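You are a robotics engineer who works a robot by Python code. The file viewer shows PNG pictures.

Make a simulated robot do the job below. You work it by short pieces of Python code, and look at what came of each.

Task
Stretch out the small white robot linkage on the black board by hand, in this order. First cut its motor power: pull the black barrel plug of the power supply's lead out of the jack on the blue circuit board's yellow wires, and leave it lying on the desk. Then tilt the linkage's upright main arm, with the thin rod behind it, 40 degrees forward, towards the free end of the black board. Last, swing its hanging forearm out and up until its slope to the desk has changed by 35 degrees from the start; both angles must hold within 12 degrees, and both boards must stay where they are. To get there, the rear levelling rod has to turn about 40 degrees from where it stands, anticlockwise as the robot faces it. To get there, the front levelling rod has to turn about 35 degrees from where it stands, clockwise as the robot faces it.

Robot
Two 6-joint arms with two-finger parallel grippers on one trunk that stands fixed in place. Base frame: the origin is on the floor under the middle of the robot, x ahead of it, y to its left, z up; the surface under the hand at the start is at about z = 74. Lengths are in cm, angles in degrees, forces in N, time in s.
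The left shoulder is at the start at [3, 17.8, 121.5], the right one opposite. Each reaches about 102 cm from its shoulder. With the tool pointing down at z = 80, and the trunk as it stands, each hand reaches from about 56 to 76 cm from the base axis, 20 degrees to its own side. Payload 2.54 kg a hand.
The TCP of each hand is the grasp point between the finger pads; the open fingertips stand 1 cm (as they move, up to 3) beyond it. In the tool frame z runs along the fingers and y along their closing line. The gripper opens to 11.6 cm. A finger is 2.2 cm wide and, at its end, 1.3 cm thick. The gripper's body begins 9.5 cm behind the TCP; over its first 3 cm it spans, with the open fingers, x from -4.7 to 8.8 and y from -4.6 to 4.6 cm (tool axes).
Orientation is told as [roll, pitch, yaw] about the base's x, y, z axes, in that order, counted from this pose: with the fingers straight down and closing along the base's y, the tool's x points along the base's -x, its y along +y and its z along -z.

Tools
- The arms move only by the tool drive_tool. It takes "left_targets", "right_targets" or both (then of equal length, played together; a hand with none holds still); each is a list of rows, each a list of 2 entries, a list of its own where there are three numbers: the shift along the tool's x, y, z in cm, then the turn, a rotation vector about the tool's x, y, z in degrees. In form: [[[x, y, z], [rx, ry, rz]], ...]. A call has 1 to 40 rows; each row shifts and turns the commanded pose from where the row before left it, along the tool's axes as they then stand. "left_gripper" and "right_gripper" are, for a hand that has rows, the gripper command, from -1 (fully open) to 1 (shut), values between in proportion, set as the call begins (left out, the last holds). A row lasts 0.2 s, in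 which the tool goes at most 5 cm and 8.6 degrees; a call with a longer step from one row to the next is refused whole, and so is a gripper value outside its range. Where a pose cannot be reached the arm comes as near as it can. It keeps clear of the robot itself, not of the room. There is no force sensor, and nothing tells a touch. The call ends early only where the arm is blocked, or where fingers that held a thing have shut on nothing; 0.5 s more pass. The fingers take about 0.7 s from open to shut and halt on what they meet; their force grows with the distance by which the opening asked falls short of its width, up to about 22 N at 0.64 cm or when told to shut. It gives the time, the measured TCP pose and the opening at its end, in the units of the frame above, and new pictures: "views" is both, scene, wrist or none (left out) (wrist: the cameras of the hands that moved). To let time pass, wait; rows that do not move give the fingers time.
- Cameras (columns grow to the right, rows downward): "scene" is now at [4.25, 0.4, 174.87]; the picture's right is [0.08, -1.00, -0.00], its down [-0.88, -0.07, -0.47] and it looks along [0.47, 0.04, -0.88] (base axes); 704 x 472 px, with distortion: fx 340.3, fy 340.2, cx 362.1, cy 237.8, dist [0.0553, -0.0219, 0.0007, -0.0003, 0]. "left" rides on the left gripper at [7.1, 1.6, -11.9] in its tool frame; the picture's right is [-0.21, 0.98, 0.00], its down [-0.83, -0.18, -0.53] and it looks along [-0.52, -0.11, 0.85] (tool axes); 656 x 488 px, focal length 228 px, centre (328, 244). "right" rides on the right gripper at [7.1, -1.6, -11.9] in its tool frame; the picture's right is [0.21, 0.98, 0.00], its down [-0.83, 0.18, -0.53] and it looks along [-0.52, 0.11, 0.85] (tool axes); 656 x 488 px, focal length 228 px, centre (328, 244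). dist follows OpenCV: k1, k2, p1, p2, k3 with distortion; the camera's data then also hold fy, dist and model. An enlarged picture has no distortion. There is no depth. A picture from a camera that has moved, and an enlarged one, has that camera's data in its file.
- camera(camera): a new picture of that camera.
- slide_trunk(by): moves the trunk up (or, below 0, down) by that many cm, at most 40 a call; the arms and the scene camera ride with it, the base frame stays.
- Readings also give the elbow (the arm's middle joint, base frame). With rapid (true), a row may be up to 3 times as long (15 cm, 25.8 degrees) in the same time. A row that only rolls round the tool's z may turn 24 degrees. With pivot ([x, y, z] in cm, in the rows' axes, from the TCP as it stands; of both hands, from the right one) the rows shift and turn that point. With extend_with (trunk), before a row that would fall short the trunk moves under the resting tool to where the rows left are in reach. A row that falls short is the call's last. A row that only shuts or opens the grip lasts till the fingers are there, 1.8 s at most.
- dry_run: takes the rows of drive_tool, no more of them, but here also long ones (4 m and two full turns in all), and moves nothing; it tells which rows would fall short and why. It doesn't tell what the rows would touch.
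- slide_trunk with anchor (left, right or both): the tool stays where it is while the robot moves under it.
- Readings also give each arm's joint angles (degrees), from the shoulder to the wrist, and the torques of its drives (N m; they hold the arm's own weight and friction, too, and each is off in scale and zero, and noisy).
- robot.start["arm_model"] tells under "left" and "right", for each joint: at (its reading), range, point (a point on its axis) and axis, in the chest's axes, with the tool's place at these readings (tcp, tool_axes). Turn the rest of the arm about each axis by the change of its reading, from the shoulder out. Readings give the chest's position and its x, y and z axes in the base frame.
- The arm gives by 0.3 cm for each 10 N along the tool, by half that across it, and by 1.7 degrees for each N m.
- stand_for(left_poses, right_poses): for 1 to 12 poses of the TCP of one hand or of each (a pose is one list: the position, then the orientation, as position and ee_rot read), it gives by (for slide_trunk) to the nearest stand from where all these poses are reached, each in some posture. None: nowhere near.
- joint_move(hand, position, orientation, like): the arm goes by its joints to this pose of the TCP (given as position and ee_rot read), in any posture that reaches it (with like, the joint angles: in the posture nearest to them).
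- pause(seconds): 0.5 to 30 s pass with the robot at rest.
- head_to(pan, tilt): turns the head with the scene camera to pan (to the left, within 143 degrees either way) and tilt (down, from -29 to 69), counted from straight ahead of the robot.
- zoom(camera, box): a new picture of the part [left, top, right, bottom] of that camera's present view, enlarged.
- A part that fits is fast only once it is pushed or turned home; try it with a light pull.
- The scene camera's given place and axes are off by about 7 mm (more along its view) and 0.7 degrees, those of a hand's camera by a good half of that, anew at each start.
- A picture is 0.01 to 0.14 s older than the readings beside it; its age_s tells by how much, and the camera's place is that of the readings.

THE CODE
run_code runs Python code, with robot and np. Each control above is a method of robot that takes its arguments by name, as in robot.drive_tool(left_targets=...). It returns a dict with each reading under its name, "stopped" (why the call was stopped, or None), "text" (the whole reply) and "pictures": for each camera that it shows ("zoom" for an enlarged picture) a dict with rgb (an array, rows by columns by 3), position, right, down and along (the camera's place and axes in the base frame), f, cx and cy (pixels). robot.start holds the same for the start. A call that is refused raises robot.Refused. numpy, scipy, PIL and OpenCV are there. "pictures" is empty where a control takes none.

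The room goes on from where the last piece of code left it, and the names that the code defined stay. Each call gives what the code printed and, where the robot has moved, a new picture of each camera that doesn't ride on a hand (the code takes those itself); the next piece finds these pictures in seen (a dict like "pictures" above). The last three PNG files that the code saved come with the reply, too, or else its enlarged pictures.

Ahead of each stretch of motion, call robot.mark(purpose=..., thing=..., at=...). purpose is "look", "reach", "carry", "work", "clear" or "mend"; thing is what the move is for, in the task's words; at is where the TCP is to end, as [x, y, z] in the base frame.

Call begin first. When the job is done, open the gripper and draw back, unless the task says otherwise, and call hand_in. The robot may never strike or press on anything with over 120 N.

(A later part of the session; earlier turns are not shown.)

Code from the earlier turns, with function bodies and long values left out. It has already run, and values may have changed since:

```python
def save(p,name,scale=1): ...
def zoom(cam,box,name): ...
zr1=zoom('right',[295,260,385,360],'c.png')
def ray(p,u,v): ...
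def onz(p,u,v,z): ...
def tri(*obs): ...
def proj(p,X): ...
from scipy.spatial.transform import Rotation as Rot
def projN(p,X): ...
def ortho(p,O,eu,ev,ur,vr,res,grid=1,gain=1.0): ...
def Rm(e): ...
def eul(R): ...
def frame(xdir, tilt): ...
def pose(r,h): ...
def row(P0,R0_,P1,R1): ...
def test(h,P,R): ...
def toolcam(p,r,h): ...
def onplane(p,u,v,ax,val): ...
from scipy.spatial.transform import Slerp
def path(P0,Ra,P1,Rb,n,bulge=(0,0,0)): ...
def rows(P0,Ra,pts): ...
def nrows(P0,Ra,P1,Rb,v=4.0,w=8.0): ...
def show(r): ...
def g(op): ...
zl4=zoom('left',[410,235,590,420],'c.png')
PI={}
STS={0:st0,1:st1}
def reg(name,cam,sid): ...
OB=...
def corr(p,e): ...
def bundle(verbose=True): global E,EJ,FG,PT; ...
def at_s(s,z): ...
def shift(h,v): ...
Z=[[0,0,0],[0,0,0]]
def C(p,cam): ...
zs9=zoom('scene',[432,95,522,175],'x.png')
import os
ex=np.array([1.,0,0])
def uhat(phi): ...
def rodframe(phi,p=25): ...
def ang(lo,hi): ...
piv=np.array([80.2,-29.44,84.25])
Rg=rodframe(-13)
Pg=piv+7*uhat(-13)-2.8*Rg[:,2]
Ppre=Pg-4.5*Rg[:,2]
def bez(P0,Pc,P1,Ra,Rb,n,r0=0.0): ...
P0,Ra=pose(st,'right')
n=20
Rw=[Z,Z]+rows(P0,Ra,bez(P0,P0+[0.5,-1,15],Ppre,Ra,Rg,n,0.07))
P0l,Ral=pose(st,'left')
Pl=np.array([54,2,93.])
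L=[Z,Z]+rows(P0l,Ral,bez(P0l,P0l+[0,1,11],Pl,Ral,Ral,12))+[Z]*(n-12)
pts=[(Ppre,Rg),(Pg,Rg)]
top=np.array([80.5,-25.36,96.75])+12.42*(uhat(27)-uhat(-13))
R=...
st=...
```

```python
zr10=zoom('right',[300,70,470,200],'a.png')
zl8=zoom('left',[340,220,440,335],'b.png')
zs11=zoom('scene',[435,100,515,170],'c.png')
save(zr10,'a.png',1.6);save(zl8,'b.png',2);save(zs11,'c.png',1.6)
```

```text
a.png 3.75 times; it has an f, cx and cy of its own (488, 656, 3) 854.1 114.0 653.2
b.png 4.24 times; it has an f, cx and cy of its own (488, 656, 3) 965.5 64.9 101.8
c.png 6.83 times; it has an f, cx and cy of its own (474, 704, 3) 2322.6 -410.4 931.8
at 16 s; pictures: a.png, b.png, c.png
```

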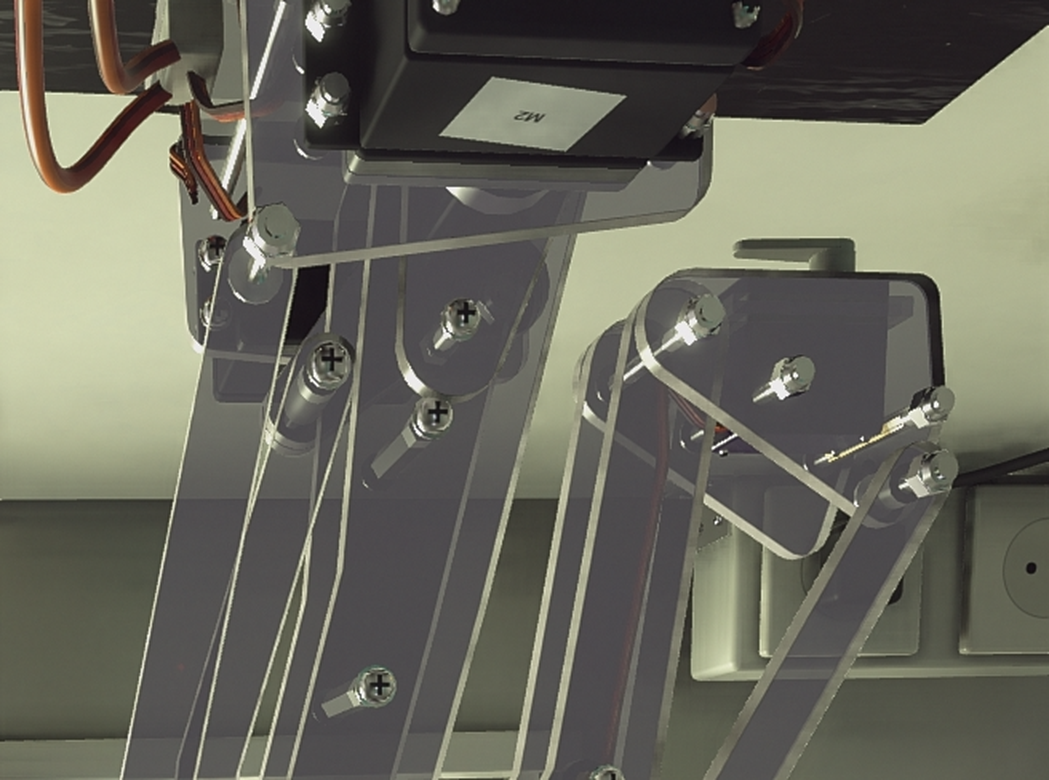

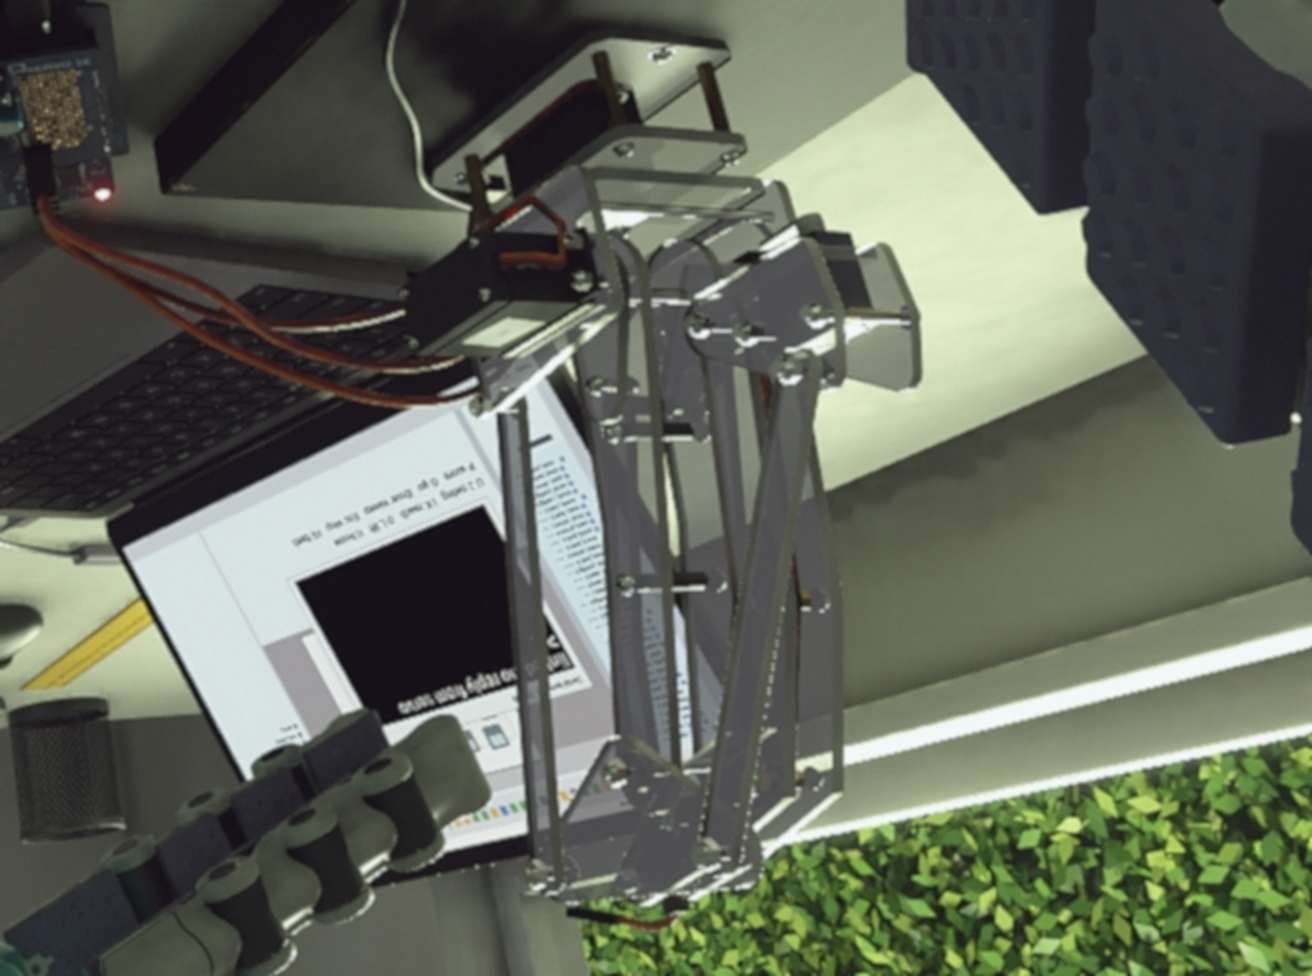

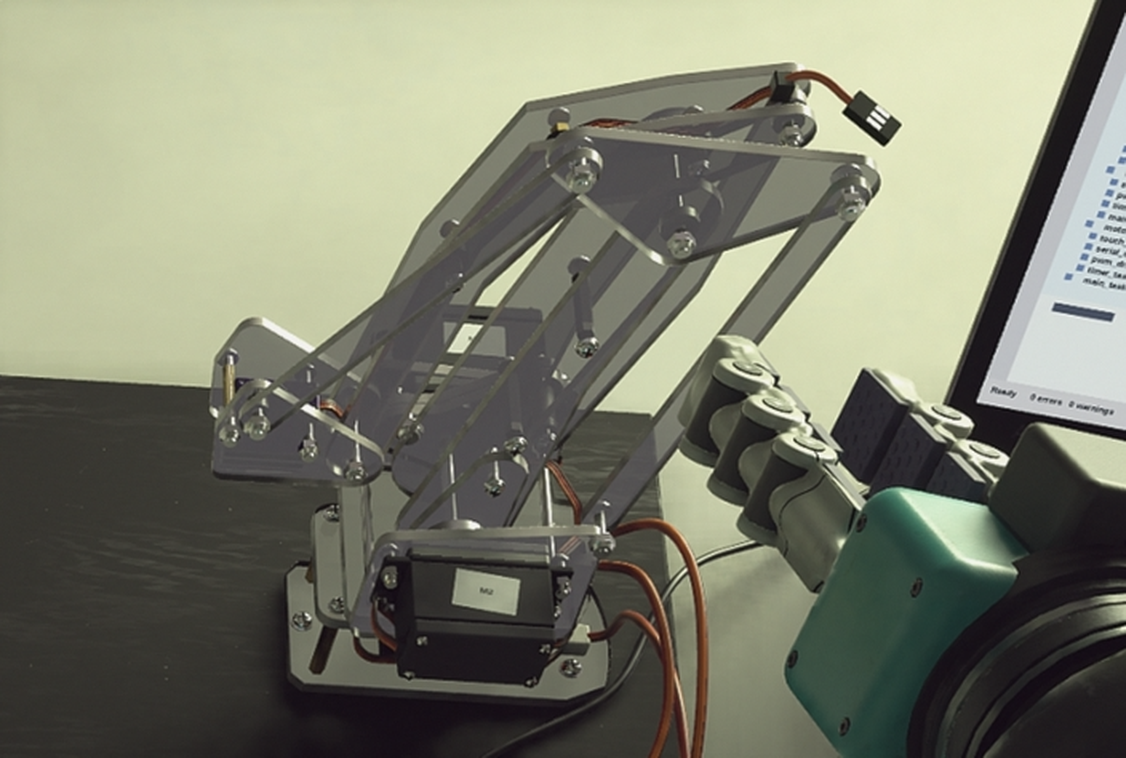

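```python
reg('zr10','right',3);reg('zl8','left',3);reg('zs11','scene',3);reg('pr3','right',3)
def add(k,n,u,v,sc=1): OB.setdefault(k,[]).append((n,u/sc,v/sc))
for k,u,v in [('rear_low',277,225),('wrist_rear',707,312),('wrist_mid',799,374),('wrist_front',940,468),('main_screw',379,684),('scr2',465,312),('scr3',437,411),('wrist_tip',939,404),('bb_farleft',922,124)]: add(k,'zr10',u,v,1.6)
for k,u,v in [('rear_low',476,404),('wrist_rear',693,324),('wrist_mid',741,336),('wrist_front',786,369),('main_screw',624,584),('scr2',595,386),('scr3',610,433),('wrist_tip',811,315),('tri_mid',610,772),('tri_rear',532,880),('tri_front',704,850)]: add(k,'zl8',u,v,2)
for k,u,v in [('rear_low',603,548),('wrist_rear',354,473),('wrist_mid',309,452),('wrist_front',258,429),('main_screw',588,349),('scr2',495,487),('scr3',516,447),('wrist_tip',229,436),('tri_mid',682,246),('tri_rear',852,210),('tri_front',583,182)]: add(k,'zs11',u,v,1.6)
add('tri_rear','pr3',313,262)
bundle()
def CC(n): p,c,s=PI[n];return corr(p,E[c]+EJ[(c,s)])
def lineplane(p,uv1,uv2,sc):
    o,d1=ray(p,uv1[0]/sc,uv1[1]/sc);_,d2=ray(p,uv2[0]/sc,uv2[1]/sc);n=np.cross(d1,d2);n/=np.linalg.norm(n);return n,n@o
def line_at(pl1,pl2,z): return np.linalg.solve([pl1[0],pl2[0],[0,0,1]],[pl1[1],pl2[1],z]).round(2)
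# rear rod near face: rear edge, front edge
for nm,e1,e2 in [('rear rod back edge',((203,352),(121,779)),((499,420),(531,860))),('rear rod front edge',((294,282),(195,779)),((516,420),(549,860))),
  ('front rod back edge',((890,470),(722,779)),((777,400),(703,820))),('front rod front edge',((940,505),(783,770)),((803,400),(731,820)))]:
    A_=lineplane(CC('zr10'),*e1,1.6);B_=lineplane(CC('zl8'),*e2,2);print(nm,[line_at(A_,B_,z) for z in (87,91,95)])
zr11=zoom('right',[280,150,440,290],'a.png');save(zr11,'a.png',1.6)
save(ortho(CC('zr10'),[80.3,0,0],[0,-1,0],[0,0,1],(16,34),(80,94),56,1,1.2),'b.png')
```

```text
cost 59.47627299523821
scene [-0.31  0.04 -0.16 -0.04 -0.11  0.73]
left [ 0.    0.07 -0.12 -0.02 -0.12  0.43]
right [ 0.18 -0.42  0.3  -0.07  0.47  0.01]
finger [1.08 0.04 0.97 2.81] [0.02 0.01 0.08 0.07]
nut [ 58.96 -21.5   74.76] [0.02 0.03 0.05]
jackrear [ 59.58 -22.43  74.77] [0.02 0.03 0.06]
plugfront [ 58.45 -20.72  74.72] [0.02 0.03 0.05]
plugrear [ 56.69 -18.05  74.62] [0.02 0.03 0.05]
red [ 63.61 -26.88  76.41] [0.03 0.04 0.06]
green [ 63.23 -27.09  76.41] [0.03 0.04 0.06]
green2 [ 71.47 -35.79  75.04] [0.19 0.08 0.28]
ybtn [ 62.39 -29.19  75.32] [0.03 0.04 0.06]
tri_front [ 79.58 -25.26  96.65] [0.09 0.07 0.08]
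tri_mid [ 79.9  -28.53  94.34] [0.1  0.07 0.09]
tri_rear [ 79.25 -32.08  96.43] [0.09 0.06 0.08]
rodtop [ 81.24 -30.7   96.84] [0.19 0.07 0.16]
wrist_front [ 80.17 -19.14  86.88] [0.06 0.06 0.07]
wrist_mid [ 80.96 -20.94  85.31] [0.07 0.05 0.07]
wrist_rear [ 80.88 -22.47  84.49] [0.07 0.05 0.07]
rear_low [ 78.84 -29.27  84.27] [0.08 0.05 0.07]
main_screw [ 80.8  -27.46  89.81] [0.08 0.06 0.07]
fore_screw [ 81.5  -23.55  91.3 ] [0.09 0.06 0.07]
bb_farleft [ 92.7  -11.58  75.94] [0.13 0.08 0.12]
scr2 [ 80.46 -26.27  84.69] [0.09 0.06 0.08]
scr3 [ 80.83 -26.57  85.92] [0.09 0.06 0.08]
wrist_tip [ 80.99 -18.65  85.72] [0.08 0.06 0.08]
[]
rear rod back edge [array([ 79.79, -30.48,  87.  ]), array([ 79.75, -31.39,  91.  ]), array([ 79.7 , -32.31,  95.  ])]
rear rod front edge [array([ 79.66, -29.43,  87.  ]), array([ 79.62, -30.35,  91.  ]), array([ 79.58, -31.27,  95.  ])]
front rod back edge [array([ 80.55, -19.79,  87.  ]), array([ 80.17, -22.18,  91.  ]), array([ 79.8 , -24.57,  95.  ])]
front rod front edge [array([ 80.48, -18.7 ,  87.  ]), array([ 80.24, -21.23,  91.  ]), array([ 80.01, -23.76,  95.  ])]
a.png 3.49 times; it has an f, cx and cy of its own (488, 656, 3) 793.1 216.5 327.7
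at 16 s; pictures: a.png, b.png
```

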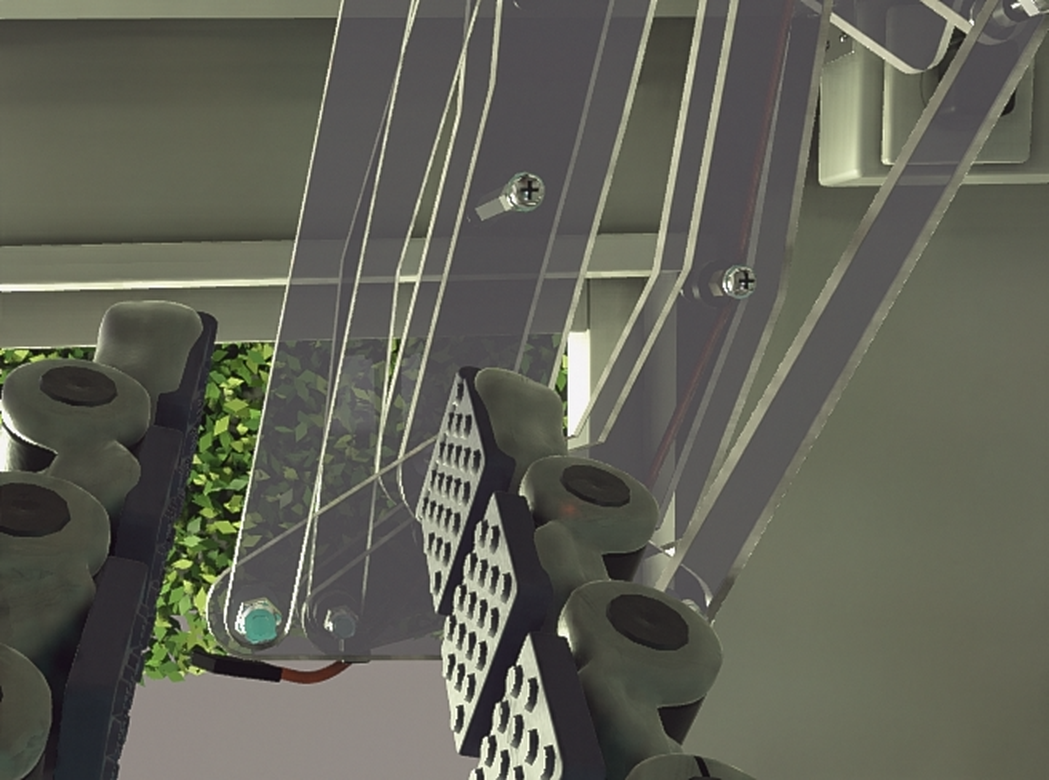

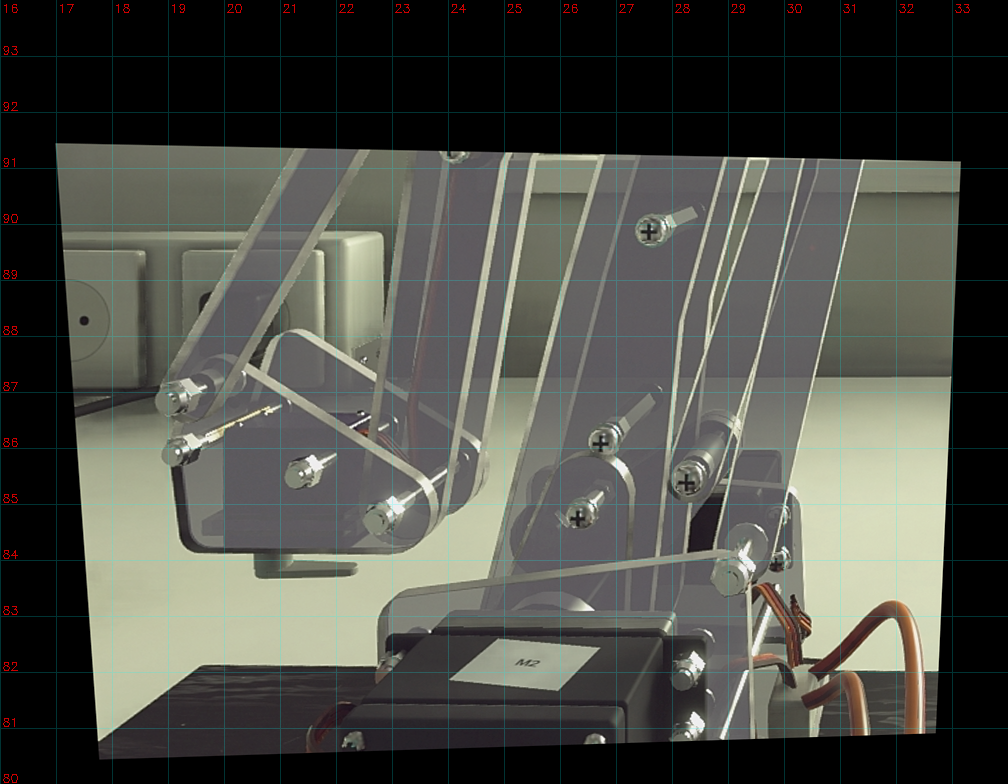

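```python
def hd(n,uv1,uv2,z,sc=1):
    p=CC(n);A_=onz(p,uv1[0]/sc,uv1[1]/sc,z);B_=onz(p,uv2[0]/sc,uv2[1]/sc,z);d=A_-B_
    print(n,A_.round(2),B_.round(2),round(float(np.degrees(np.arctan(d[0]/d[1]))),1))
hd('zs11',(410,557),(551,564),83.3,1.6);hd('zs11',(303,688),(572,701),76.3,1.6);hd('zs11',(0,376),(650,414),75.95,1.6);hd('zs11',(222,477),(350,484),83.7,1.6)
hd('zs4',(282,291),(422,299),83.3);hd('zs4',(180,409),(450,423),76.3);hd('zs4',(0,87),(533,119),75.95)
hd('zr1',(300,88),(374,95),83.3)
save(ortho(CC('zs11'),[0,0,83.3],[0,-1,0],[1,0,0],(16,34),(72,86),56,1,1.4),'a.png')
save(ortho(CC('zw2'),[0,0,83.3],[0,-1,0],[1,0,0],(16,34),(72,86),56,1,1.4),'b.png')
```

```text
zs11 [ 79.04 -24.15  83.3 ] [ 79.02 -28.13  83.3 ] 0.4
zs11 [ 80.06 -22.7   76.3 ] [ 80.03 -30.78  76.3 ] 0.2
zs11 [ 92.62 -13.8   75.95] [ 92.18 -34.38  75.95] 1.2
zs11 [ 81.38 -18.84  83.7 ] [ 81.32 -22.49  83.7 ] 0.8
zs4 [ 78.89 -24.2   83.3 ] [ 78.84 -28.13  83.3 ] 0.8
zs4 [ 79.94 -22.79  76.3 ] [ 79.89 -30.82  76.3 ] 0.3
zs4 [ 92.52 -17.79  75.95] [ 92.17 -34.44  75.95] 1.2
zr1 [ 74.6  -28.44  83.3 ] [ 74.27 -24.78  83.3 ] -5.1
at 16 s; pictures: a.png, b.png
```

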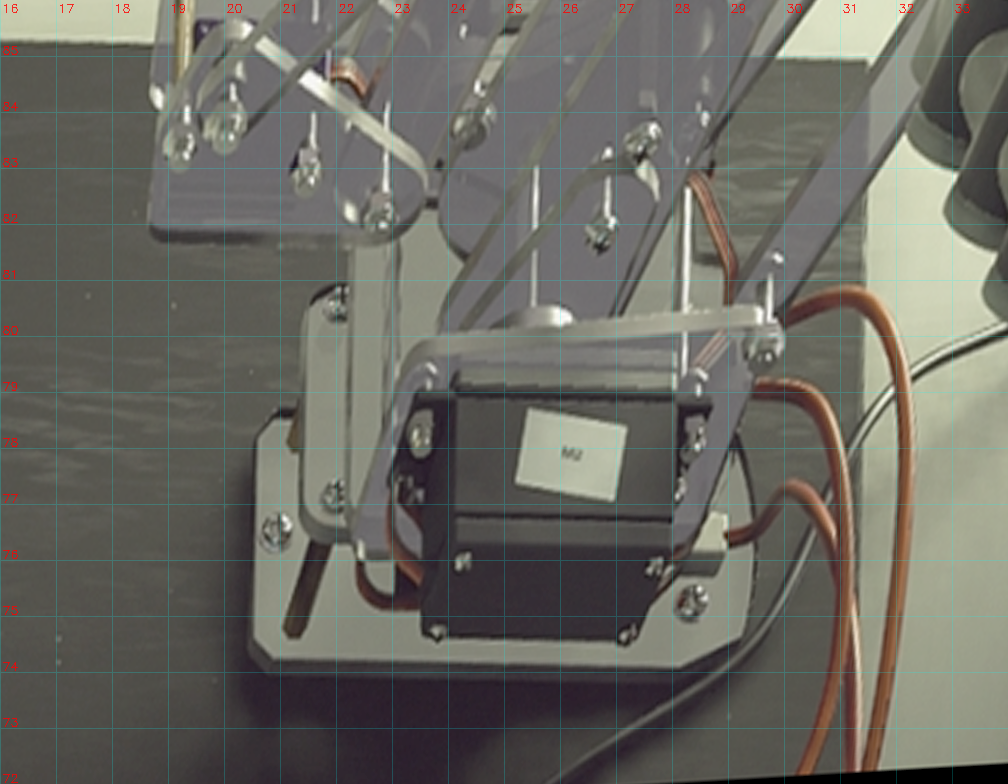

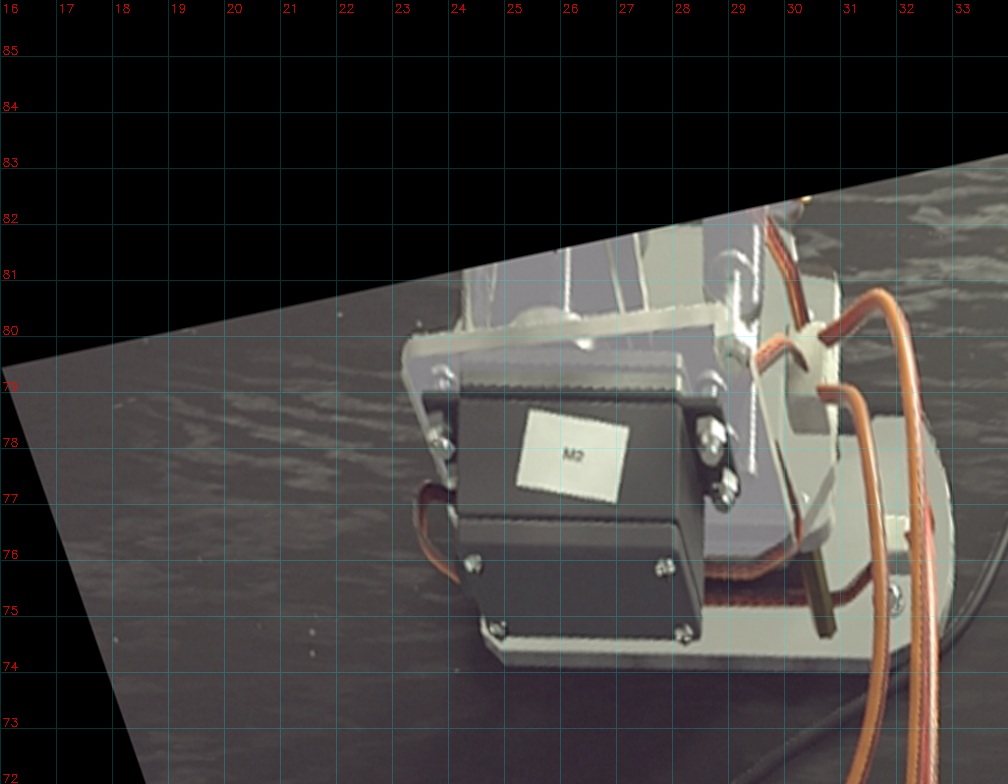

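```python
Hz=Rot.from_euler('z',-0.9,degrees=True).as_matrix()
piv=np.array([80.22,-29.30,84.27])
def rear_pose(ph,back=0):
    R=Hz@rodframe(ph);return piv+7*Hz@uhat(ph)-(2.85+back)*R[:,2],R
Pg,Rg=rear_pose(-13)
robot.mark(purpose='reach',thing='thin rear rod of the main arm',at=Pg.round(1).tolist())
st=robot.drive_tool(right_targets=rows(*pose(st,'right'),path(*pose(st,'right'),Pg,Rg,6)));show(st)
P,R=pose(st,'right');print(Pg,eul(Rg),'err tool',R.T@(Pg-P))
zr12=zoom('right',[230,30,480,310],'a.png')
zl9=zoom('left',[340,220,440,335],'b.png');save(zl9,'b.png',1.5)
zs12=zoom('scene',[435,100,515,170],'c.png')
```

```text
stopped None
time 17.9
left_position [54.14, 2.12, 93.0]
left_ee_rot [0.2, -35.1, -57.3]
left_opening 11.61
left_joint angles [-5.0, 30.1, 0.0, 151.7, 29.1, 69.2, -57.8]
left_joint torques [0.51, -18.23, 0.58, -6.64, 0.89, -0.55, -0.03]
right_position [77.53, -31.16, 92.09]
right_ee_rot [28.6, -62.0, -27.1]
right_opening 2.96
right_joint angles [16.2, 55.5, 0.0, 152.8, 38.6, 31.4, -28.8]
right_joint torques [-0.01, -23.45, 0.48, -8.67, 0.72, -1.22, 0.1]
chest position [0.28, -0.08, 111.33]
[ 77.608352   -31.10480306  92.26418222] [ 28.64692733 -62.0160632  -26.65308407] err tool [-0.17473467  0.09477069  0.00339013]
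a.png 1.74 times; it has an f, cx and cy of its own (488, 656, 3) 396.5 280.9 373.0
b.png 4.24 times; it has an f, cx and cy of its own (488, 656, 3) 965.5 64.9 101.8
c.png 6.83 times; it has an f, cx and cy of its own (474, 704, 3) 2322.6 -410.4 931.8
at 18 s; pictures: scene, a.png, b.png, c.png
```

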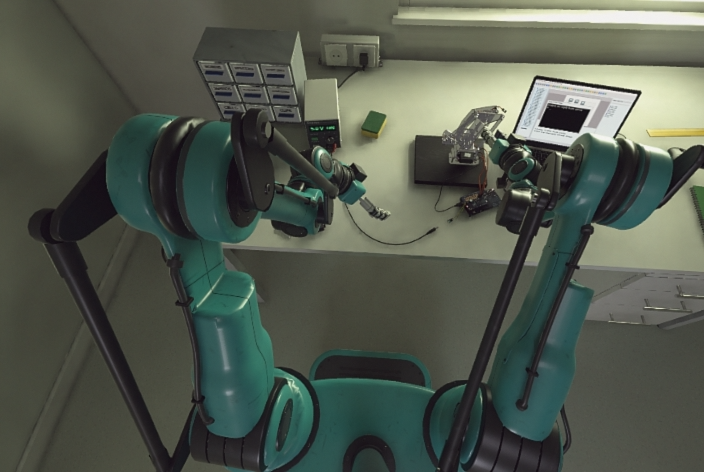

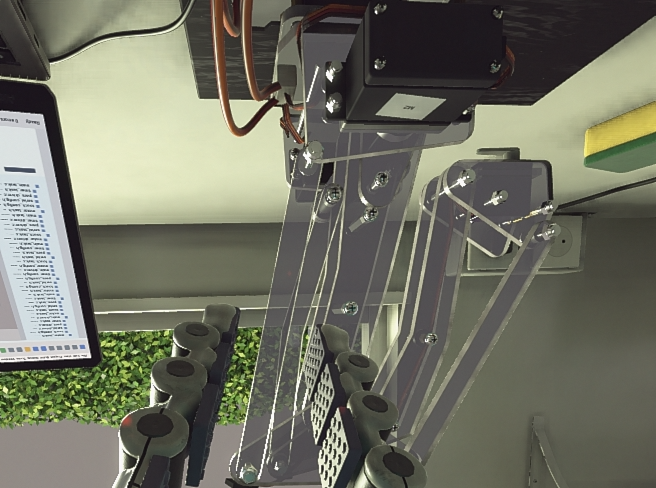

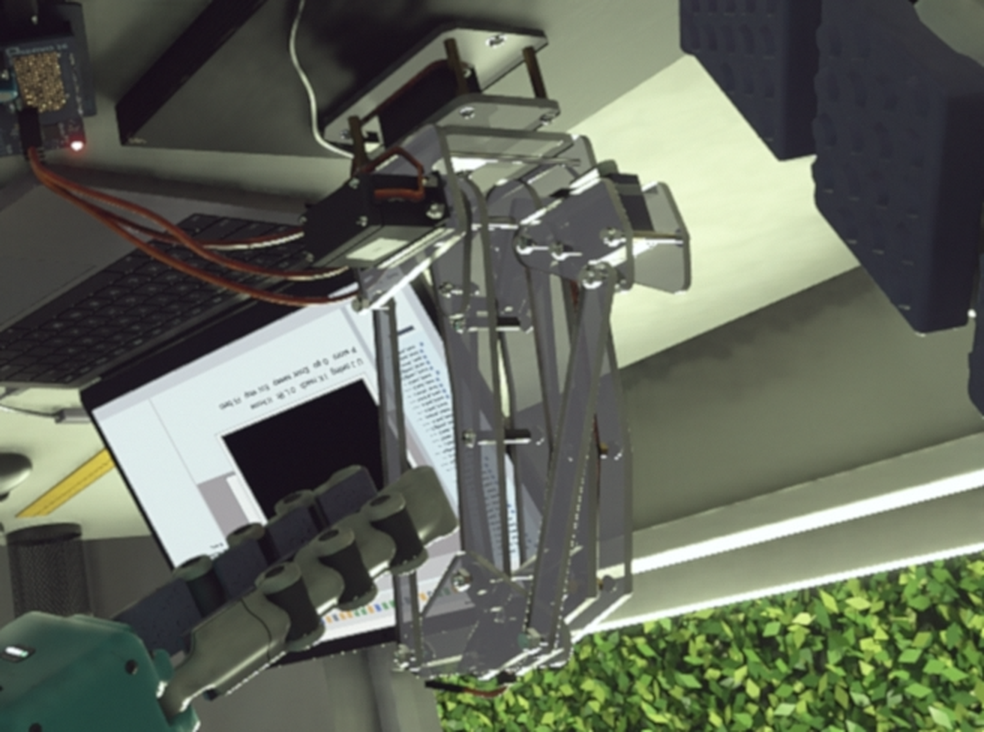

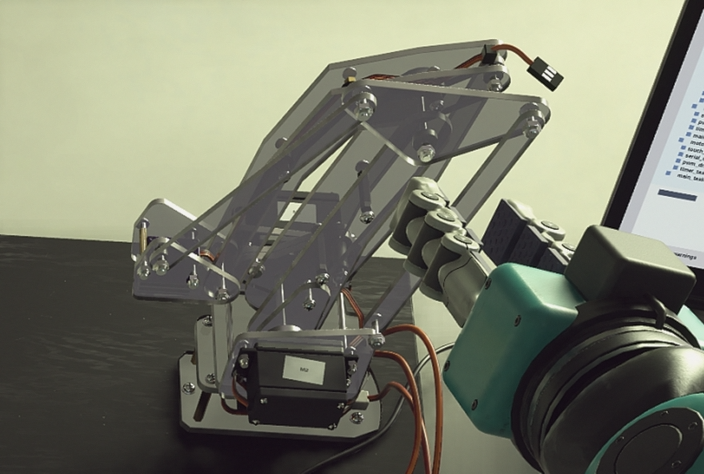

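```python
axis=Hz@ex
def arc(P,R,c,degs):
    # degs>0: top goes towards +y (anticlockwise as the robot faces it)
    out=[]
    for t in np.cumsum(degs):
        Q=Rot.from_rotvec(-axis*t,degrees=True).as_matrix();out.append((c+Q@(P-c),Q@R))
    return out
st=robot.drive_tool(right_targets=[Z],right_gripper=g(0.72));print(st['right_opening'],st['right_position'],st['right_joint torques'])
P,R=pose(st,'right');pts=arc(P,R,piv,[1,2,3,3,2,1])
robot.mark(purpose='work',thing='main arm with the thin rod: tilt 40 degrees forward',at=arc(P,R,piv,[40])[0][0].round(1).tolist())
st=robot.drive_tool(right_targets=rows(P,R,pts));show(st);print(pts[-1][0],eul(pts[-1][1]))
zr13=zoom('right',[230,30,480,310],'a.png')
zl10=zoom('left',[340,220,440,335],'b.png');save(zl10,'b.png',1.5)
zs13=zoom('scene',[435,100,515,170],'c.png')
```

```text
1.0 [77.52, -31.13, 92.08] [1.4, -23.13, 0.58, -9.98, 0.91, -1.53, 0.09]
stopped None
time 20.4
left_position [54.14, 2.12, 93.0]
left_ee_rot [0.2, -35.1, -57.3]
left_opening 11.61
left_joint angles [-5.0, 30.1, 0.0, 151.7, 29.1, 69.2, -57.8]
left_joint torques [0.54, -17.67, 0.63, -6.76, 0.91, -0.58, -0.06]
right_position [77.61, -29.56, 92.35]
right_ee_rot [2.7, -65.0, -3.5]
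right_opening 1.03
right_joint angles [12.4, 54.2, 0.0, 153.5, 24.0, 27.3, -25.4]
right_joint torques [-0.03, -23.46, 0.39, -8.55, 0.57, -1.06, -0.01]
chest position [0.29, -0.09, 111.33]
[ 77.546148   -29.46550335  92.2985817 ] [  2.25085265 -65.23894256  -3.29439122]
a.png 1.74 times; it has an f, cx and cy of its own (488, 656, 3) 396.5 280.9 373.0
b.png 4.24 times; it has an f, cx and cy of its own (488, 656, 3) 965.5 64.9 101.8
c.png 6.83 times; it has an f, cx and cy of its own (474, 704, 3) 2322.6 -410.4 931.8
at 20 s; pictures: scene, a.png, b.png, c.png
```

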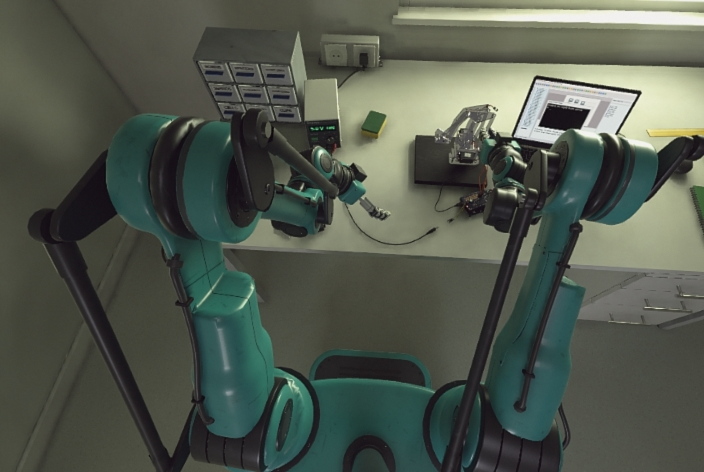

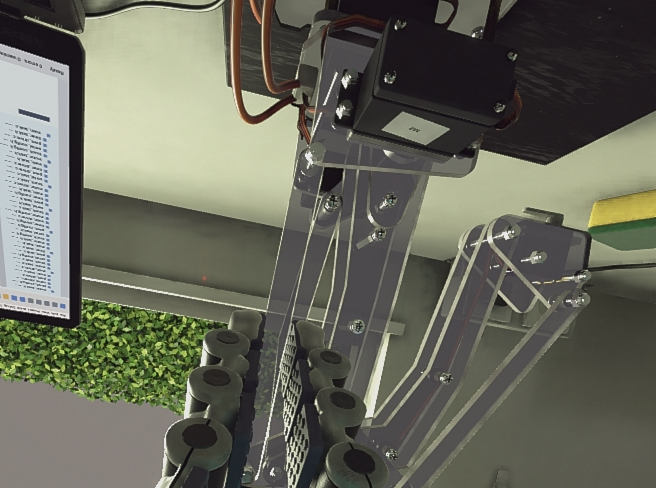

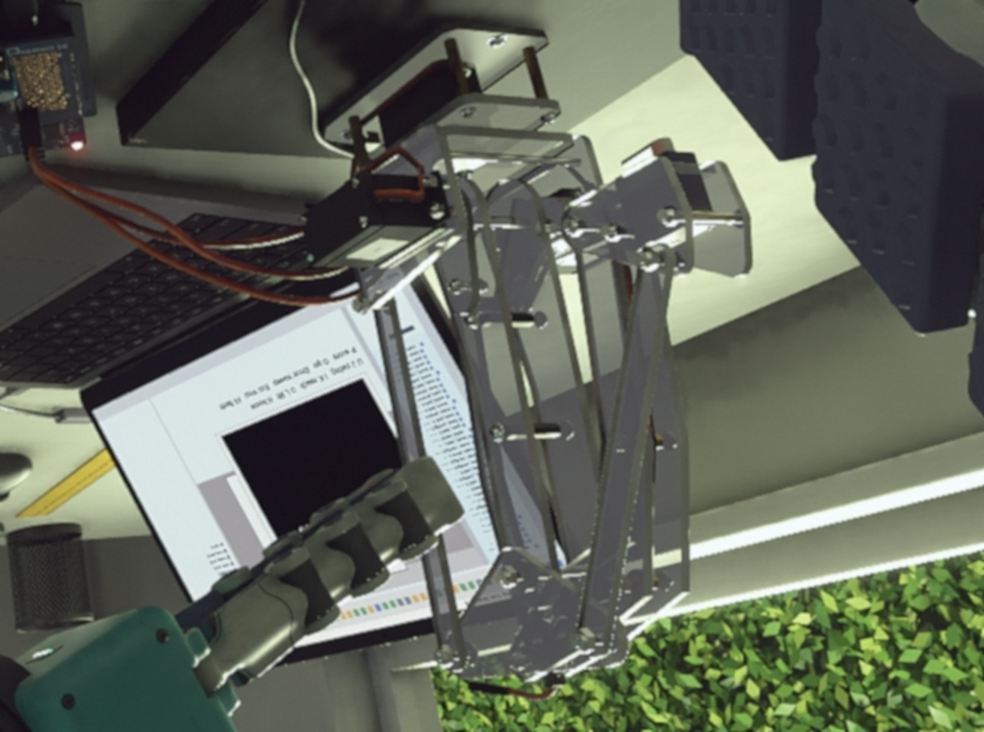

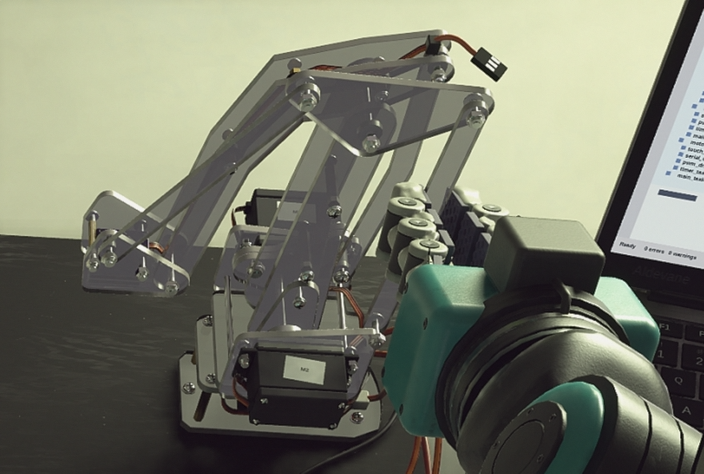

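```python
P,R=pts[-1];pts=arc(P,R,piv,[1.5,3,4,4,4,4,3.5,2.5,1.5]);Rw=rows(P,R,pts)
d=robot.dry_run(right_targets=Rw);print(d['text'])
if 'every row is in reach' in d['text']:
    st=robot.drive_tool(right_targets=Rw);show(st);print(pts[-1][0],eul(pts[-1][1]));STS[4]=st
    zr14=zoom('right',[270,60,540,350],'a.png');save(zr14,'a.png',1.6)
    zl11=zoom('left',[350,215,470,335],'b.png');save(zl11,'b.png',1.6)
    zs14=zoom('scene',[405,100,495,170],'c.png');save(zs14,'c.png',1.6)
```

```text
every row is in reach
stopped None
time 22.6
left_position [54.16, 2.14, 92.99]
left_ee_rot [0.2, -35.1, -57.3]
left_opening 11.61
left_joint angles [-5.0, 30.1, 0.0, 151.7, 29.1, 69.2, -57.8]
left_joint torques [0.37, -18.47, 0.73, -6.67, 0.93, -0.57, -0.05]
right_position [77.7, -25.66, 91.43]
right_ee_rot [-50.3, -53.9, 43.0]
right_opening 1.03
right_joint angles [2.9, 56.3, 0.0, 156.9, -23.6, 24.1, -3.6]
right_joint torques [-0.81, -23.25, 0.35, -8.53, -0.2, -1.71, -0.02]
chest position [0.31, -0.05, 111.33]
[ 77.60573335 -25.67249428  91.45622378] [-50.86339919 -54.09459292  43.57428406]
a.png 1.68 times; it has an f, cx and cy of its own (488, 656, 3) 382.9 198.4 309.6
b.png 4.07 times; it has an f, cx and cy of its own (488, 656, 3) 925.3 -5.5 117.9
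c.png 6.82 times; it has an f, cx and cy of its own (474, 704, 3) 2320.0 -242.2 931.8
at 23 s; pictures: scene, a.png, b.png, c.png
```

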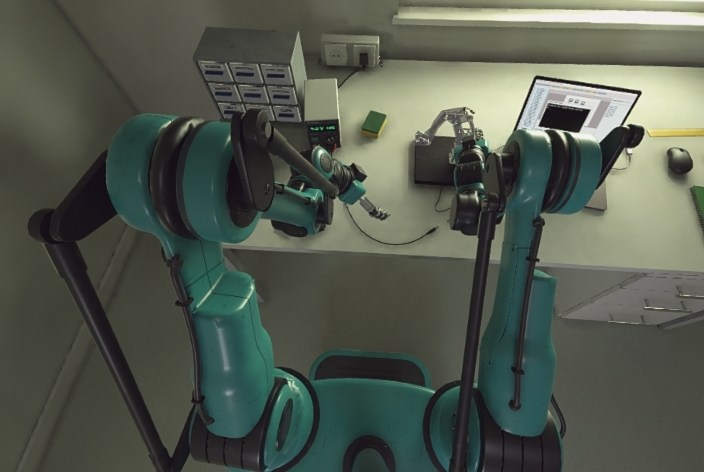

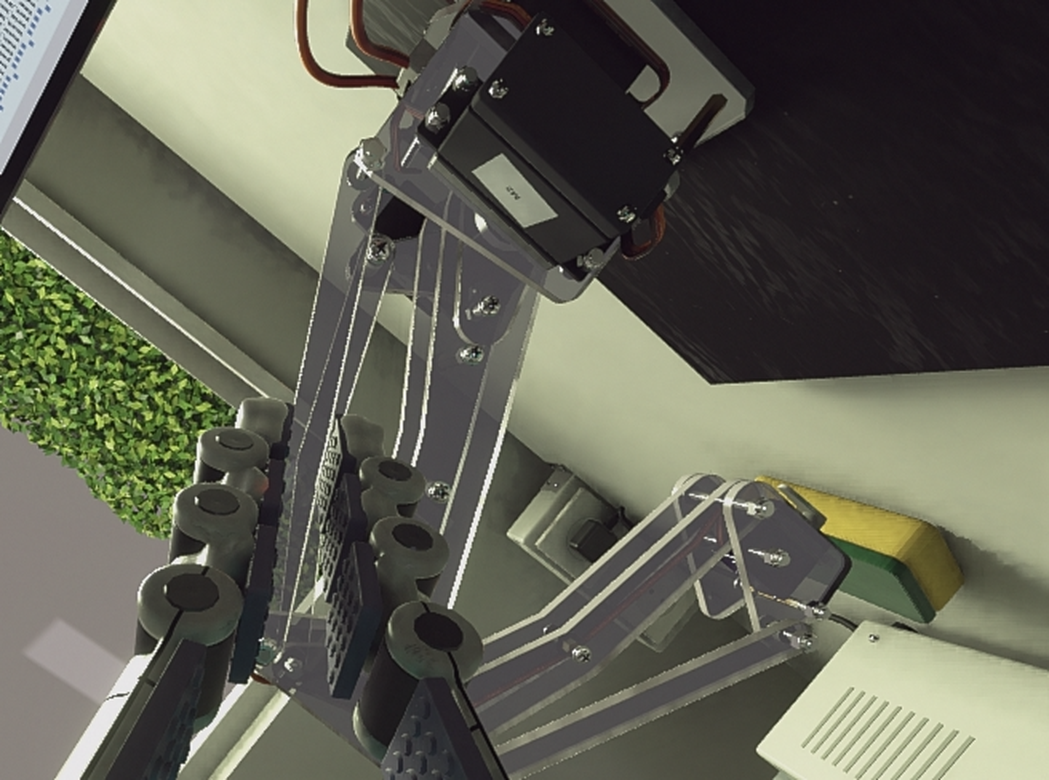

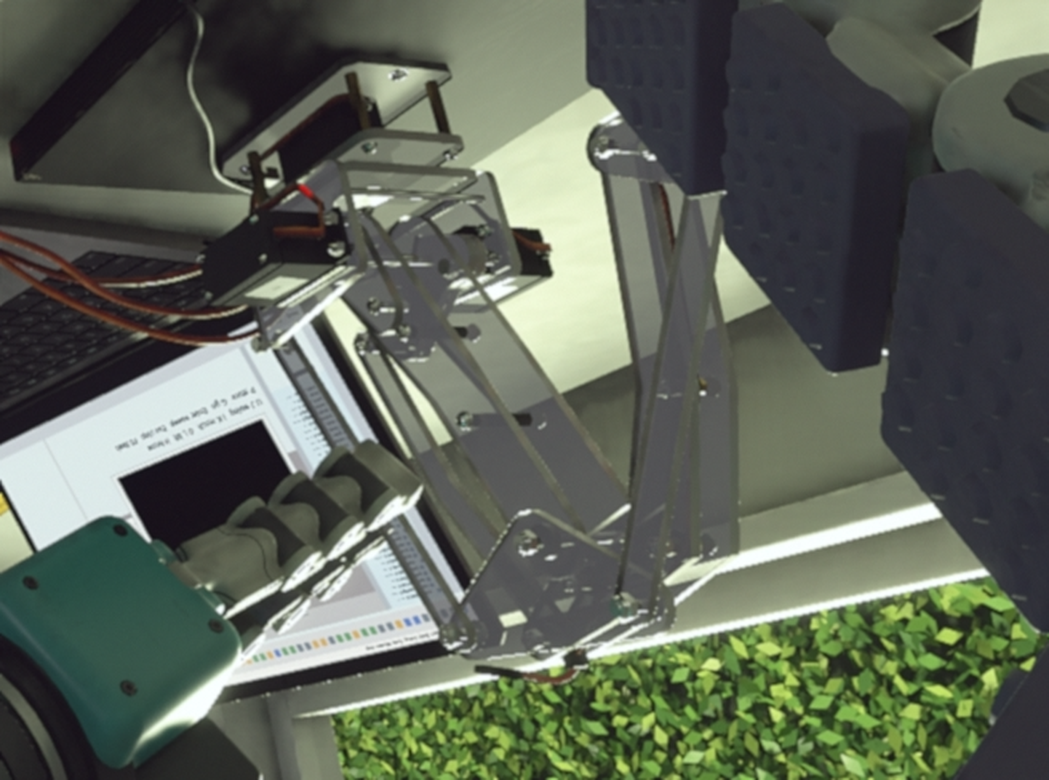

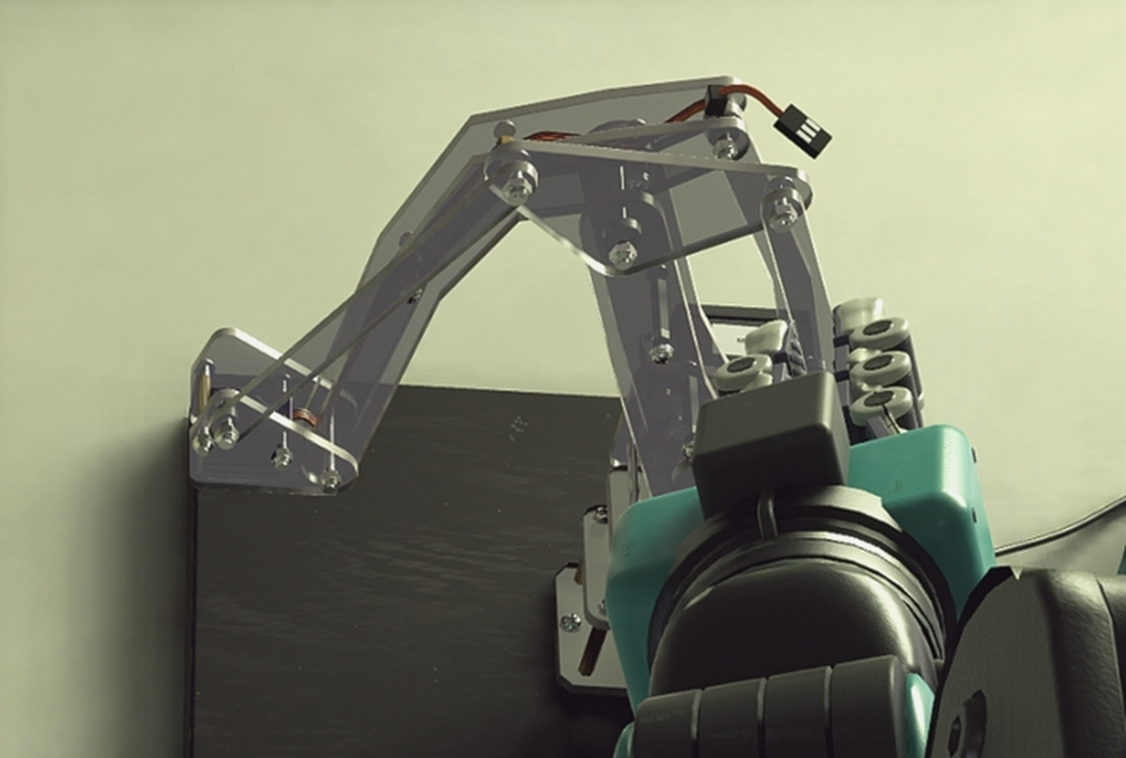

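```python
def T(*o): return tri(*[(C(p,c),u/s,v/s) for p,c,u,v,s in o])
S_=lambda u,v:(zs14,'scene',u,v,1.6);R_=lambda u,v:(zr14,'right',u,v,1.6);L_=lambda u,v:(zl11,'left',u,v,1.6)
M={}
for k,o in {'rear_low':[R_(371,152),L_(257,344)],'tri_rear':[S_(784,217),R_(266,655),L_(448,637)],'tri_mid':[S_(622,256),L_(525,543)],'tri_front':[S_(517,190),L_(618,607)],
 'wrist_front':[S_(226,438),R_(805,641)],'wrist_rear':[S_(330,484),R_(766,508),L_(600,150)],'wrist_mid':[S_(281,462),R_(783,558)],'fore_screw':[S_(415,296),R_(582,655)],'main_screw':[S_(660,355),R_(439,492),L_(463,420)]}.items():
    M[k],e=T(*o);print(k,M[k],e,(M[k]-PT[k]).round(2))
print('start',ang(PT['rear_low'],PT['tri_rear']),ang(PT['wrist_front'],PT['tri_front']))
print('now',ang(M['rear_low'],M['tri_rear']),ang(M['wrist_front'],M['tri_front']),ang(M['wrist_rear'],M['tri_mid']))
save(ortho(C(zr14,'right'),[81.3,0,0],[0,-1,0],[0,0,1],(6,24),(80,96),50,1,1.2),'a.png')
```

```text
rear_low [ 78.75 -29.34  84.22] [0.05, 0.05] [-0.09 -0.07 -0.05]
tri_rear [ 79.57 -23.89  95.35] [0.08, 0.09, 0.04] [ 0.32  8.19 -1.08]
tri_mid [ 80.17 -20.33  93.31] [0.03, 0.03] [ 0.27  8.2  -1.03]
tri_front [ 79.79 -17.11  95.67] [0.09, 0.09] [ 0.21  8.15 -0.98]
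wrist_front [ 80.49 -10.97  85.76] [0.01, 0.01] [ 0.32  8.17 -1.12]
wrist_rear [ 81.09 -14.3   83.44] [0.03, 0.06, 0.05] [ 0.21  8.17 -1.05]
wrist_mid [ 81.16 -12.75  84.15] [0.03, 0.03] [ 0.2   8.19 -1.16]
fore_screw [ 81.65 -15.49  90.2 ] [0.02, 0.02] [ 0.15  8.06 -1.1 ]
main_screw [ 81.   -22.44  89.06] [0.06, 0.05, 0.05] [ 0.2   5.02 -0.75]
start (-13.0, 12.48) (-32.1, 11.53)
now (26.1, 12.39) (-31.8, 11.66) (-31.4, 11.57)
at 23 s; pictures: a.png
```

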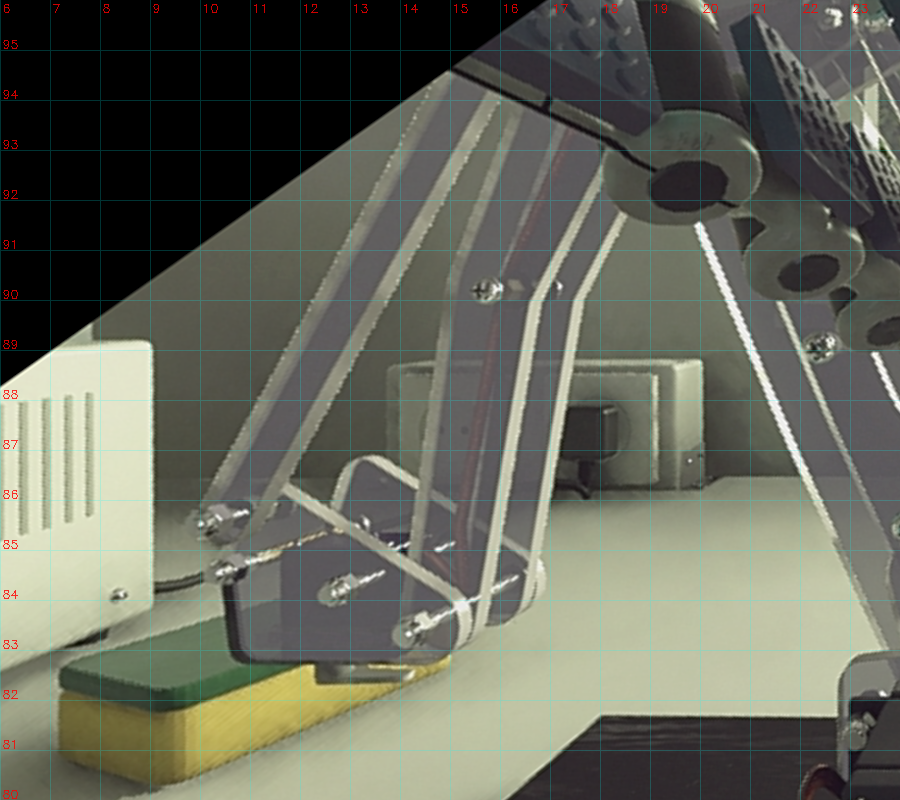

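```python
top=np.array([80.95,-17.11,95.67])
def front_pose(ph,back=0):
    R=Hz@rodframe(ph);return top-8.3*Hz@uhat(ph)-(2.85+back)*R[:,2],R
def cub(P0,A_,B_,P1,Ra,Rb,n,r0=0.0,r1=1.0):
    tt=np.linspace(0,1,200)[:,None];X=(1-tt)**3*P0+3*tt*(1-tt)**2*A_+3*tt*tt*(1-tt)*B_+tt**3*P1
    s=np.r_[0,np.cumsum(np.linalg.norm(np.diff(X,axis=0),axis=1))];s/=s[-1]
    w=np.ones(n);w[0]=w[-1]=0.45;w[1]=w[-2]=0.8;ts=np.clip(np.cumsum(w)/w.sum(),0,1);sl=Slerp([0,1],Rot.from_matrix([Ra,Rb]))
    return [(np.array([np.interp(t,s,X[:,i]) for i in range(3)]),sl(float(np.clip((t-r0)/(r1-r0),0,1))).as_matrix()) for t in ts]
P,R=pose(st,'right');Pp,Rp=front_pose(-31.8,3.0)
pts=cub(P,P-6*R[:,2],Pp-3*Rp[:,2],Pp,R,Rp,12,0.1)
for X,Q in pts: print((X+Q@[-1.1,0,2.85]).round(1),end=' ')
Rw=rows(P,R,pts);print(max(np.linalg.norm(r[1]) for r in Rw))
d=robot.dry_run(right_targets=Rw);print(d['text'])
if 'every row is in reach' in d['text']:
    robot.mark(purpose='clear',thing='thin rear rod of the main arm',at=P.round(1).tolist())
    st=robot.drive_tool(right_targets=[Z],right_gripper=g(3.0));print(st['right_opening'])
    assert st['right_opening']>2.3
    robot.mark(purpose='reach',thing='hanging forearm, by its front levelling rod',at=Pp.round(1).tolist())
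    st=robot.drive_tool(right_targets=Rw);show(st);STS[5]=st;print(Pp,eul(Rp))
    zr15=zoom('right',[190,90,420,290],'a.png');save(zr15,'a.png',1.6)
    zl12=zoom('left',[350,215,470,335],'b.png');save(zl12,'b.png',1.6)
    zs15=zoom('scene',[405,100,495,170],'c.png');save(zs15,'c.png',1.6)
```

```text
[ 80.2 -25.7  91.5] [ 79.3 -25.2  91.8] [ 78.3 -24.2  92.1] [ 77.5 -23.   92.3] [ 77.  -21.7  92.3] [ 76.8 -20.3  92.2] [ 76.7 -18.9  92. ] [ 76.8 -17.6  91.8] [ 77.  -16.2  91.5] [ 77.5 -15.   91.1] [ 78.2 -14.2  90.8] [ 78.7 -13.9  90.5] 6.2177974681832
every row is in reach
2.97
stopped None
time 26.1
left_position [54.14, 2.16, 93.0]
left_ee_rot [0.2, -35.1, -57.3]
left_opening 11.61
left_joint angles [-5.0, 30.1, 0.0, 151.7, 29.1, 69.2, -57.8]
left_joint torques [0.47, -18.23, 0.6, -6.7, 0.93, -0.55, -0.04]
right_position [75.73, -13.92, 90.8]
right_ee_rot [55.5, -50.4, -49.0]
right_opening 2.97
right_joint angles [1.6, 56.8, 0.0, 161.2, 33.6, 25.3, -2.2]
right_joint torques [-0.01, -22.88, 0.19, -7.72, 0.52, -1.21, 0.1]
chest position [0.28, -0.03, 111.33]
[ 75.69698962 -13.9561688   90.71709466] [ 55.72113037 -50.37763461 -49.39411177]
a.png 2.44 times; it has an f, cx and cy of its own (488, 656, 3) 555.2 384.1 375.8
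b.png 4.07 times; it has an f, cx and cy of its own (488, 656, 3) 925.3 -5.5 117.9
c.png 6.82 times; it has an f, cx and cy of its own (474, 704, 3) 2320.0 -242.2 931.8
at 26 s; pictures: scene, a.png, b.png, c.png
```

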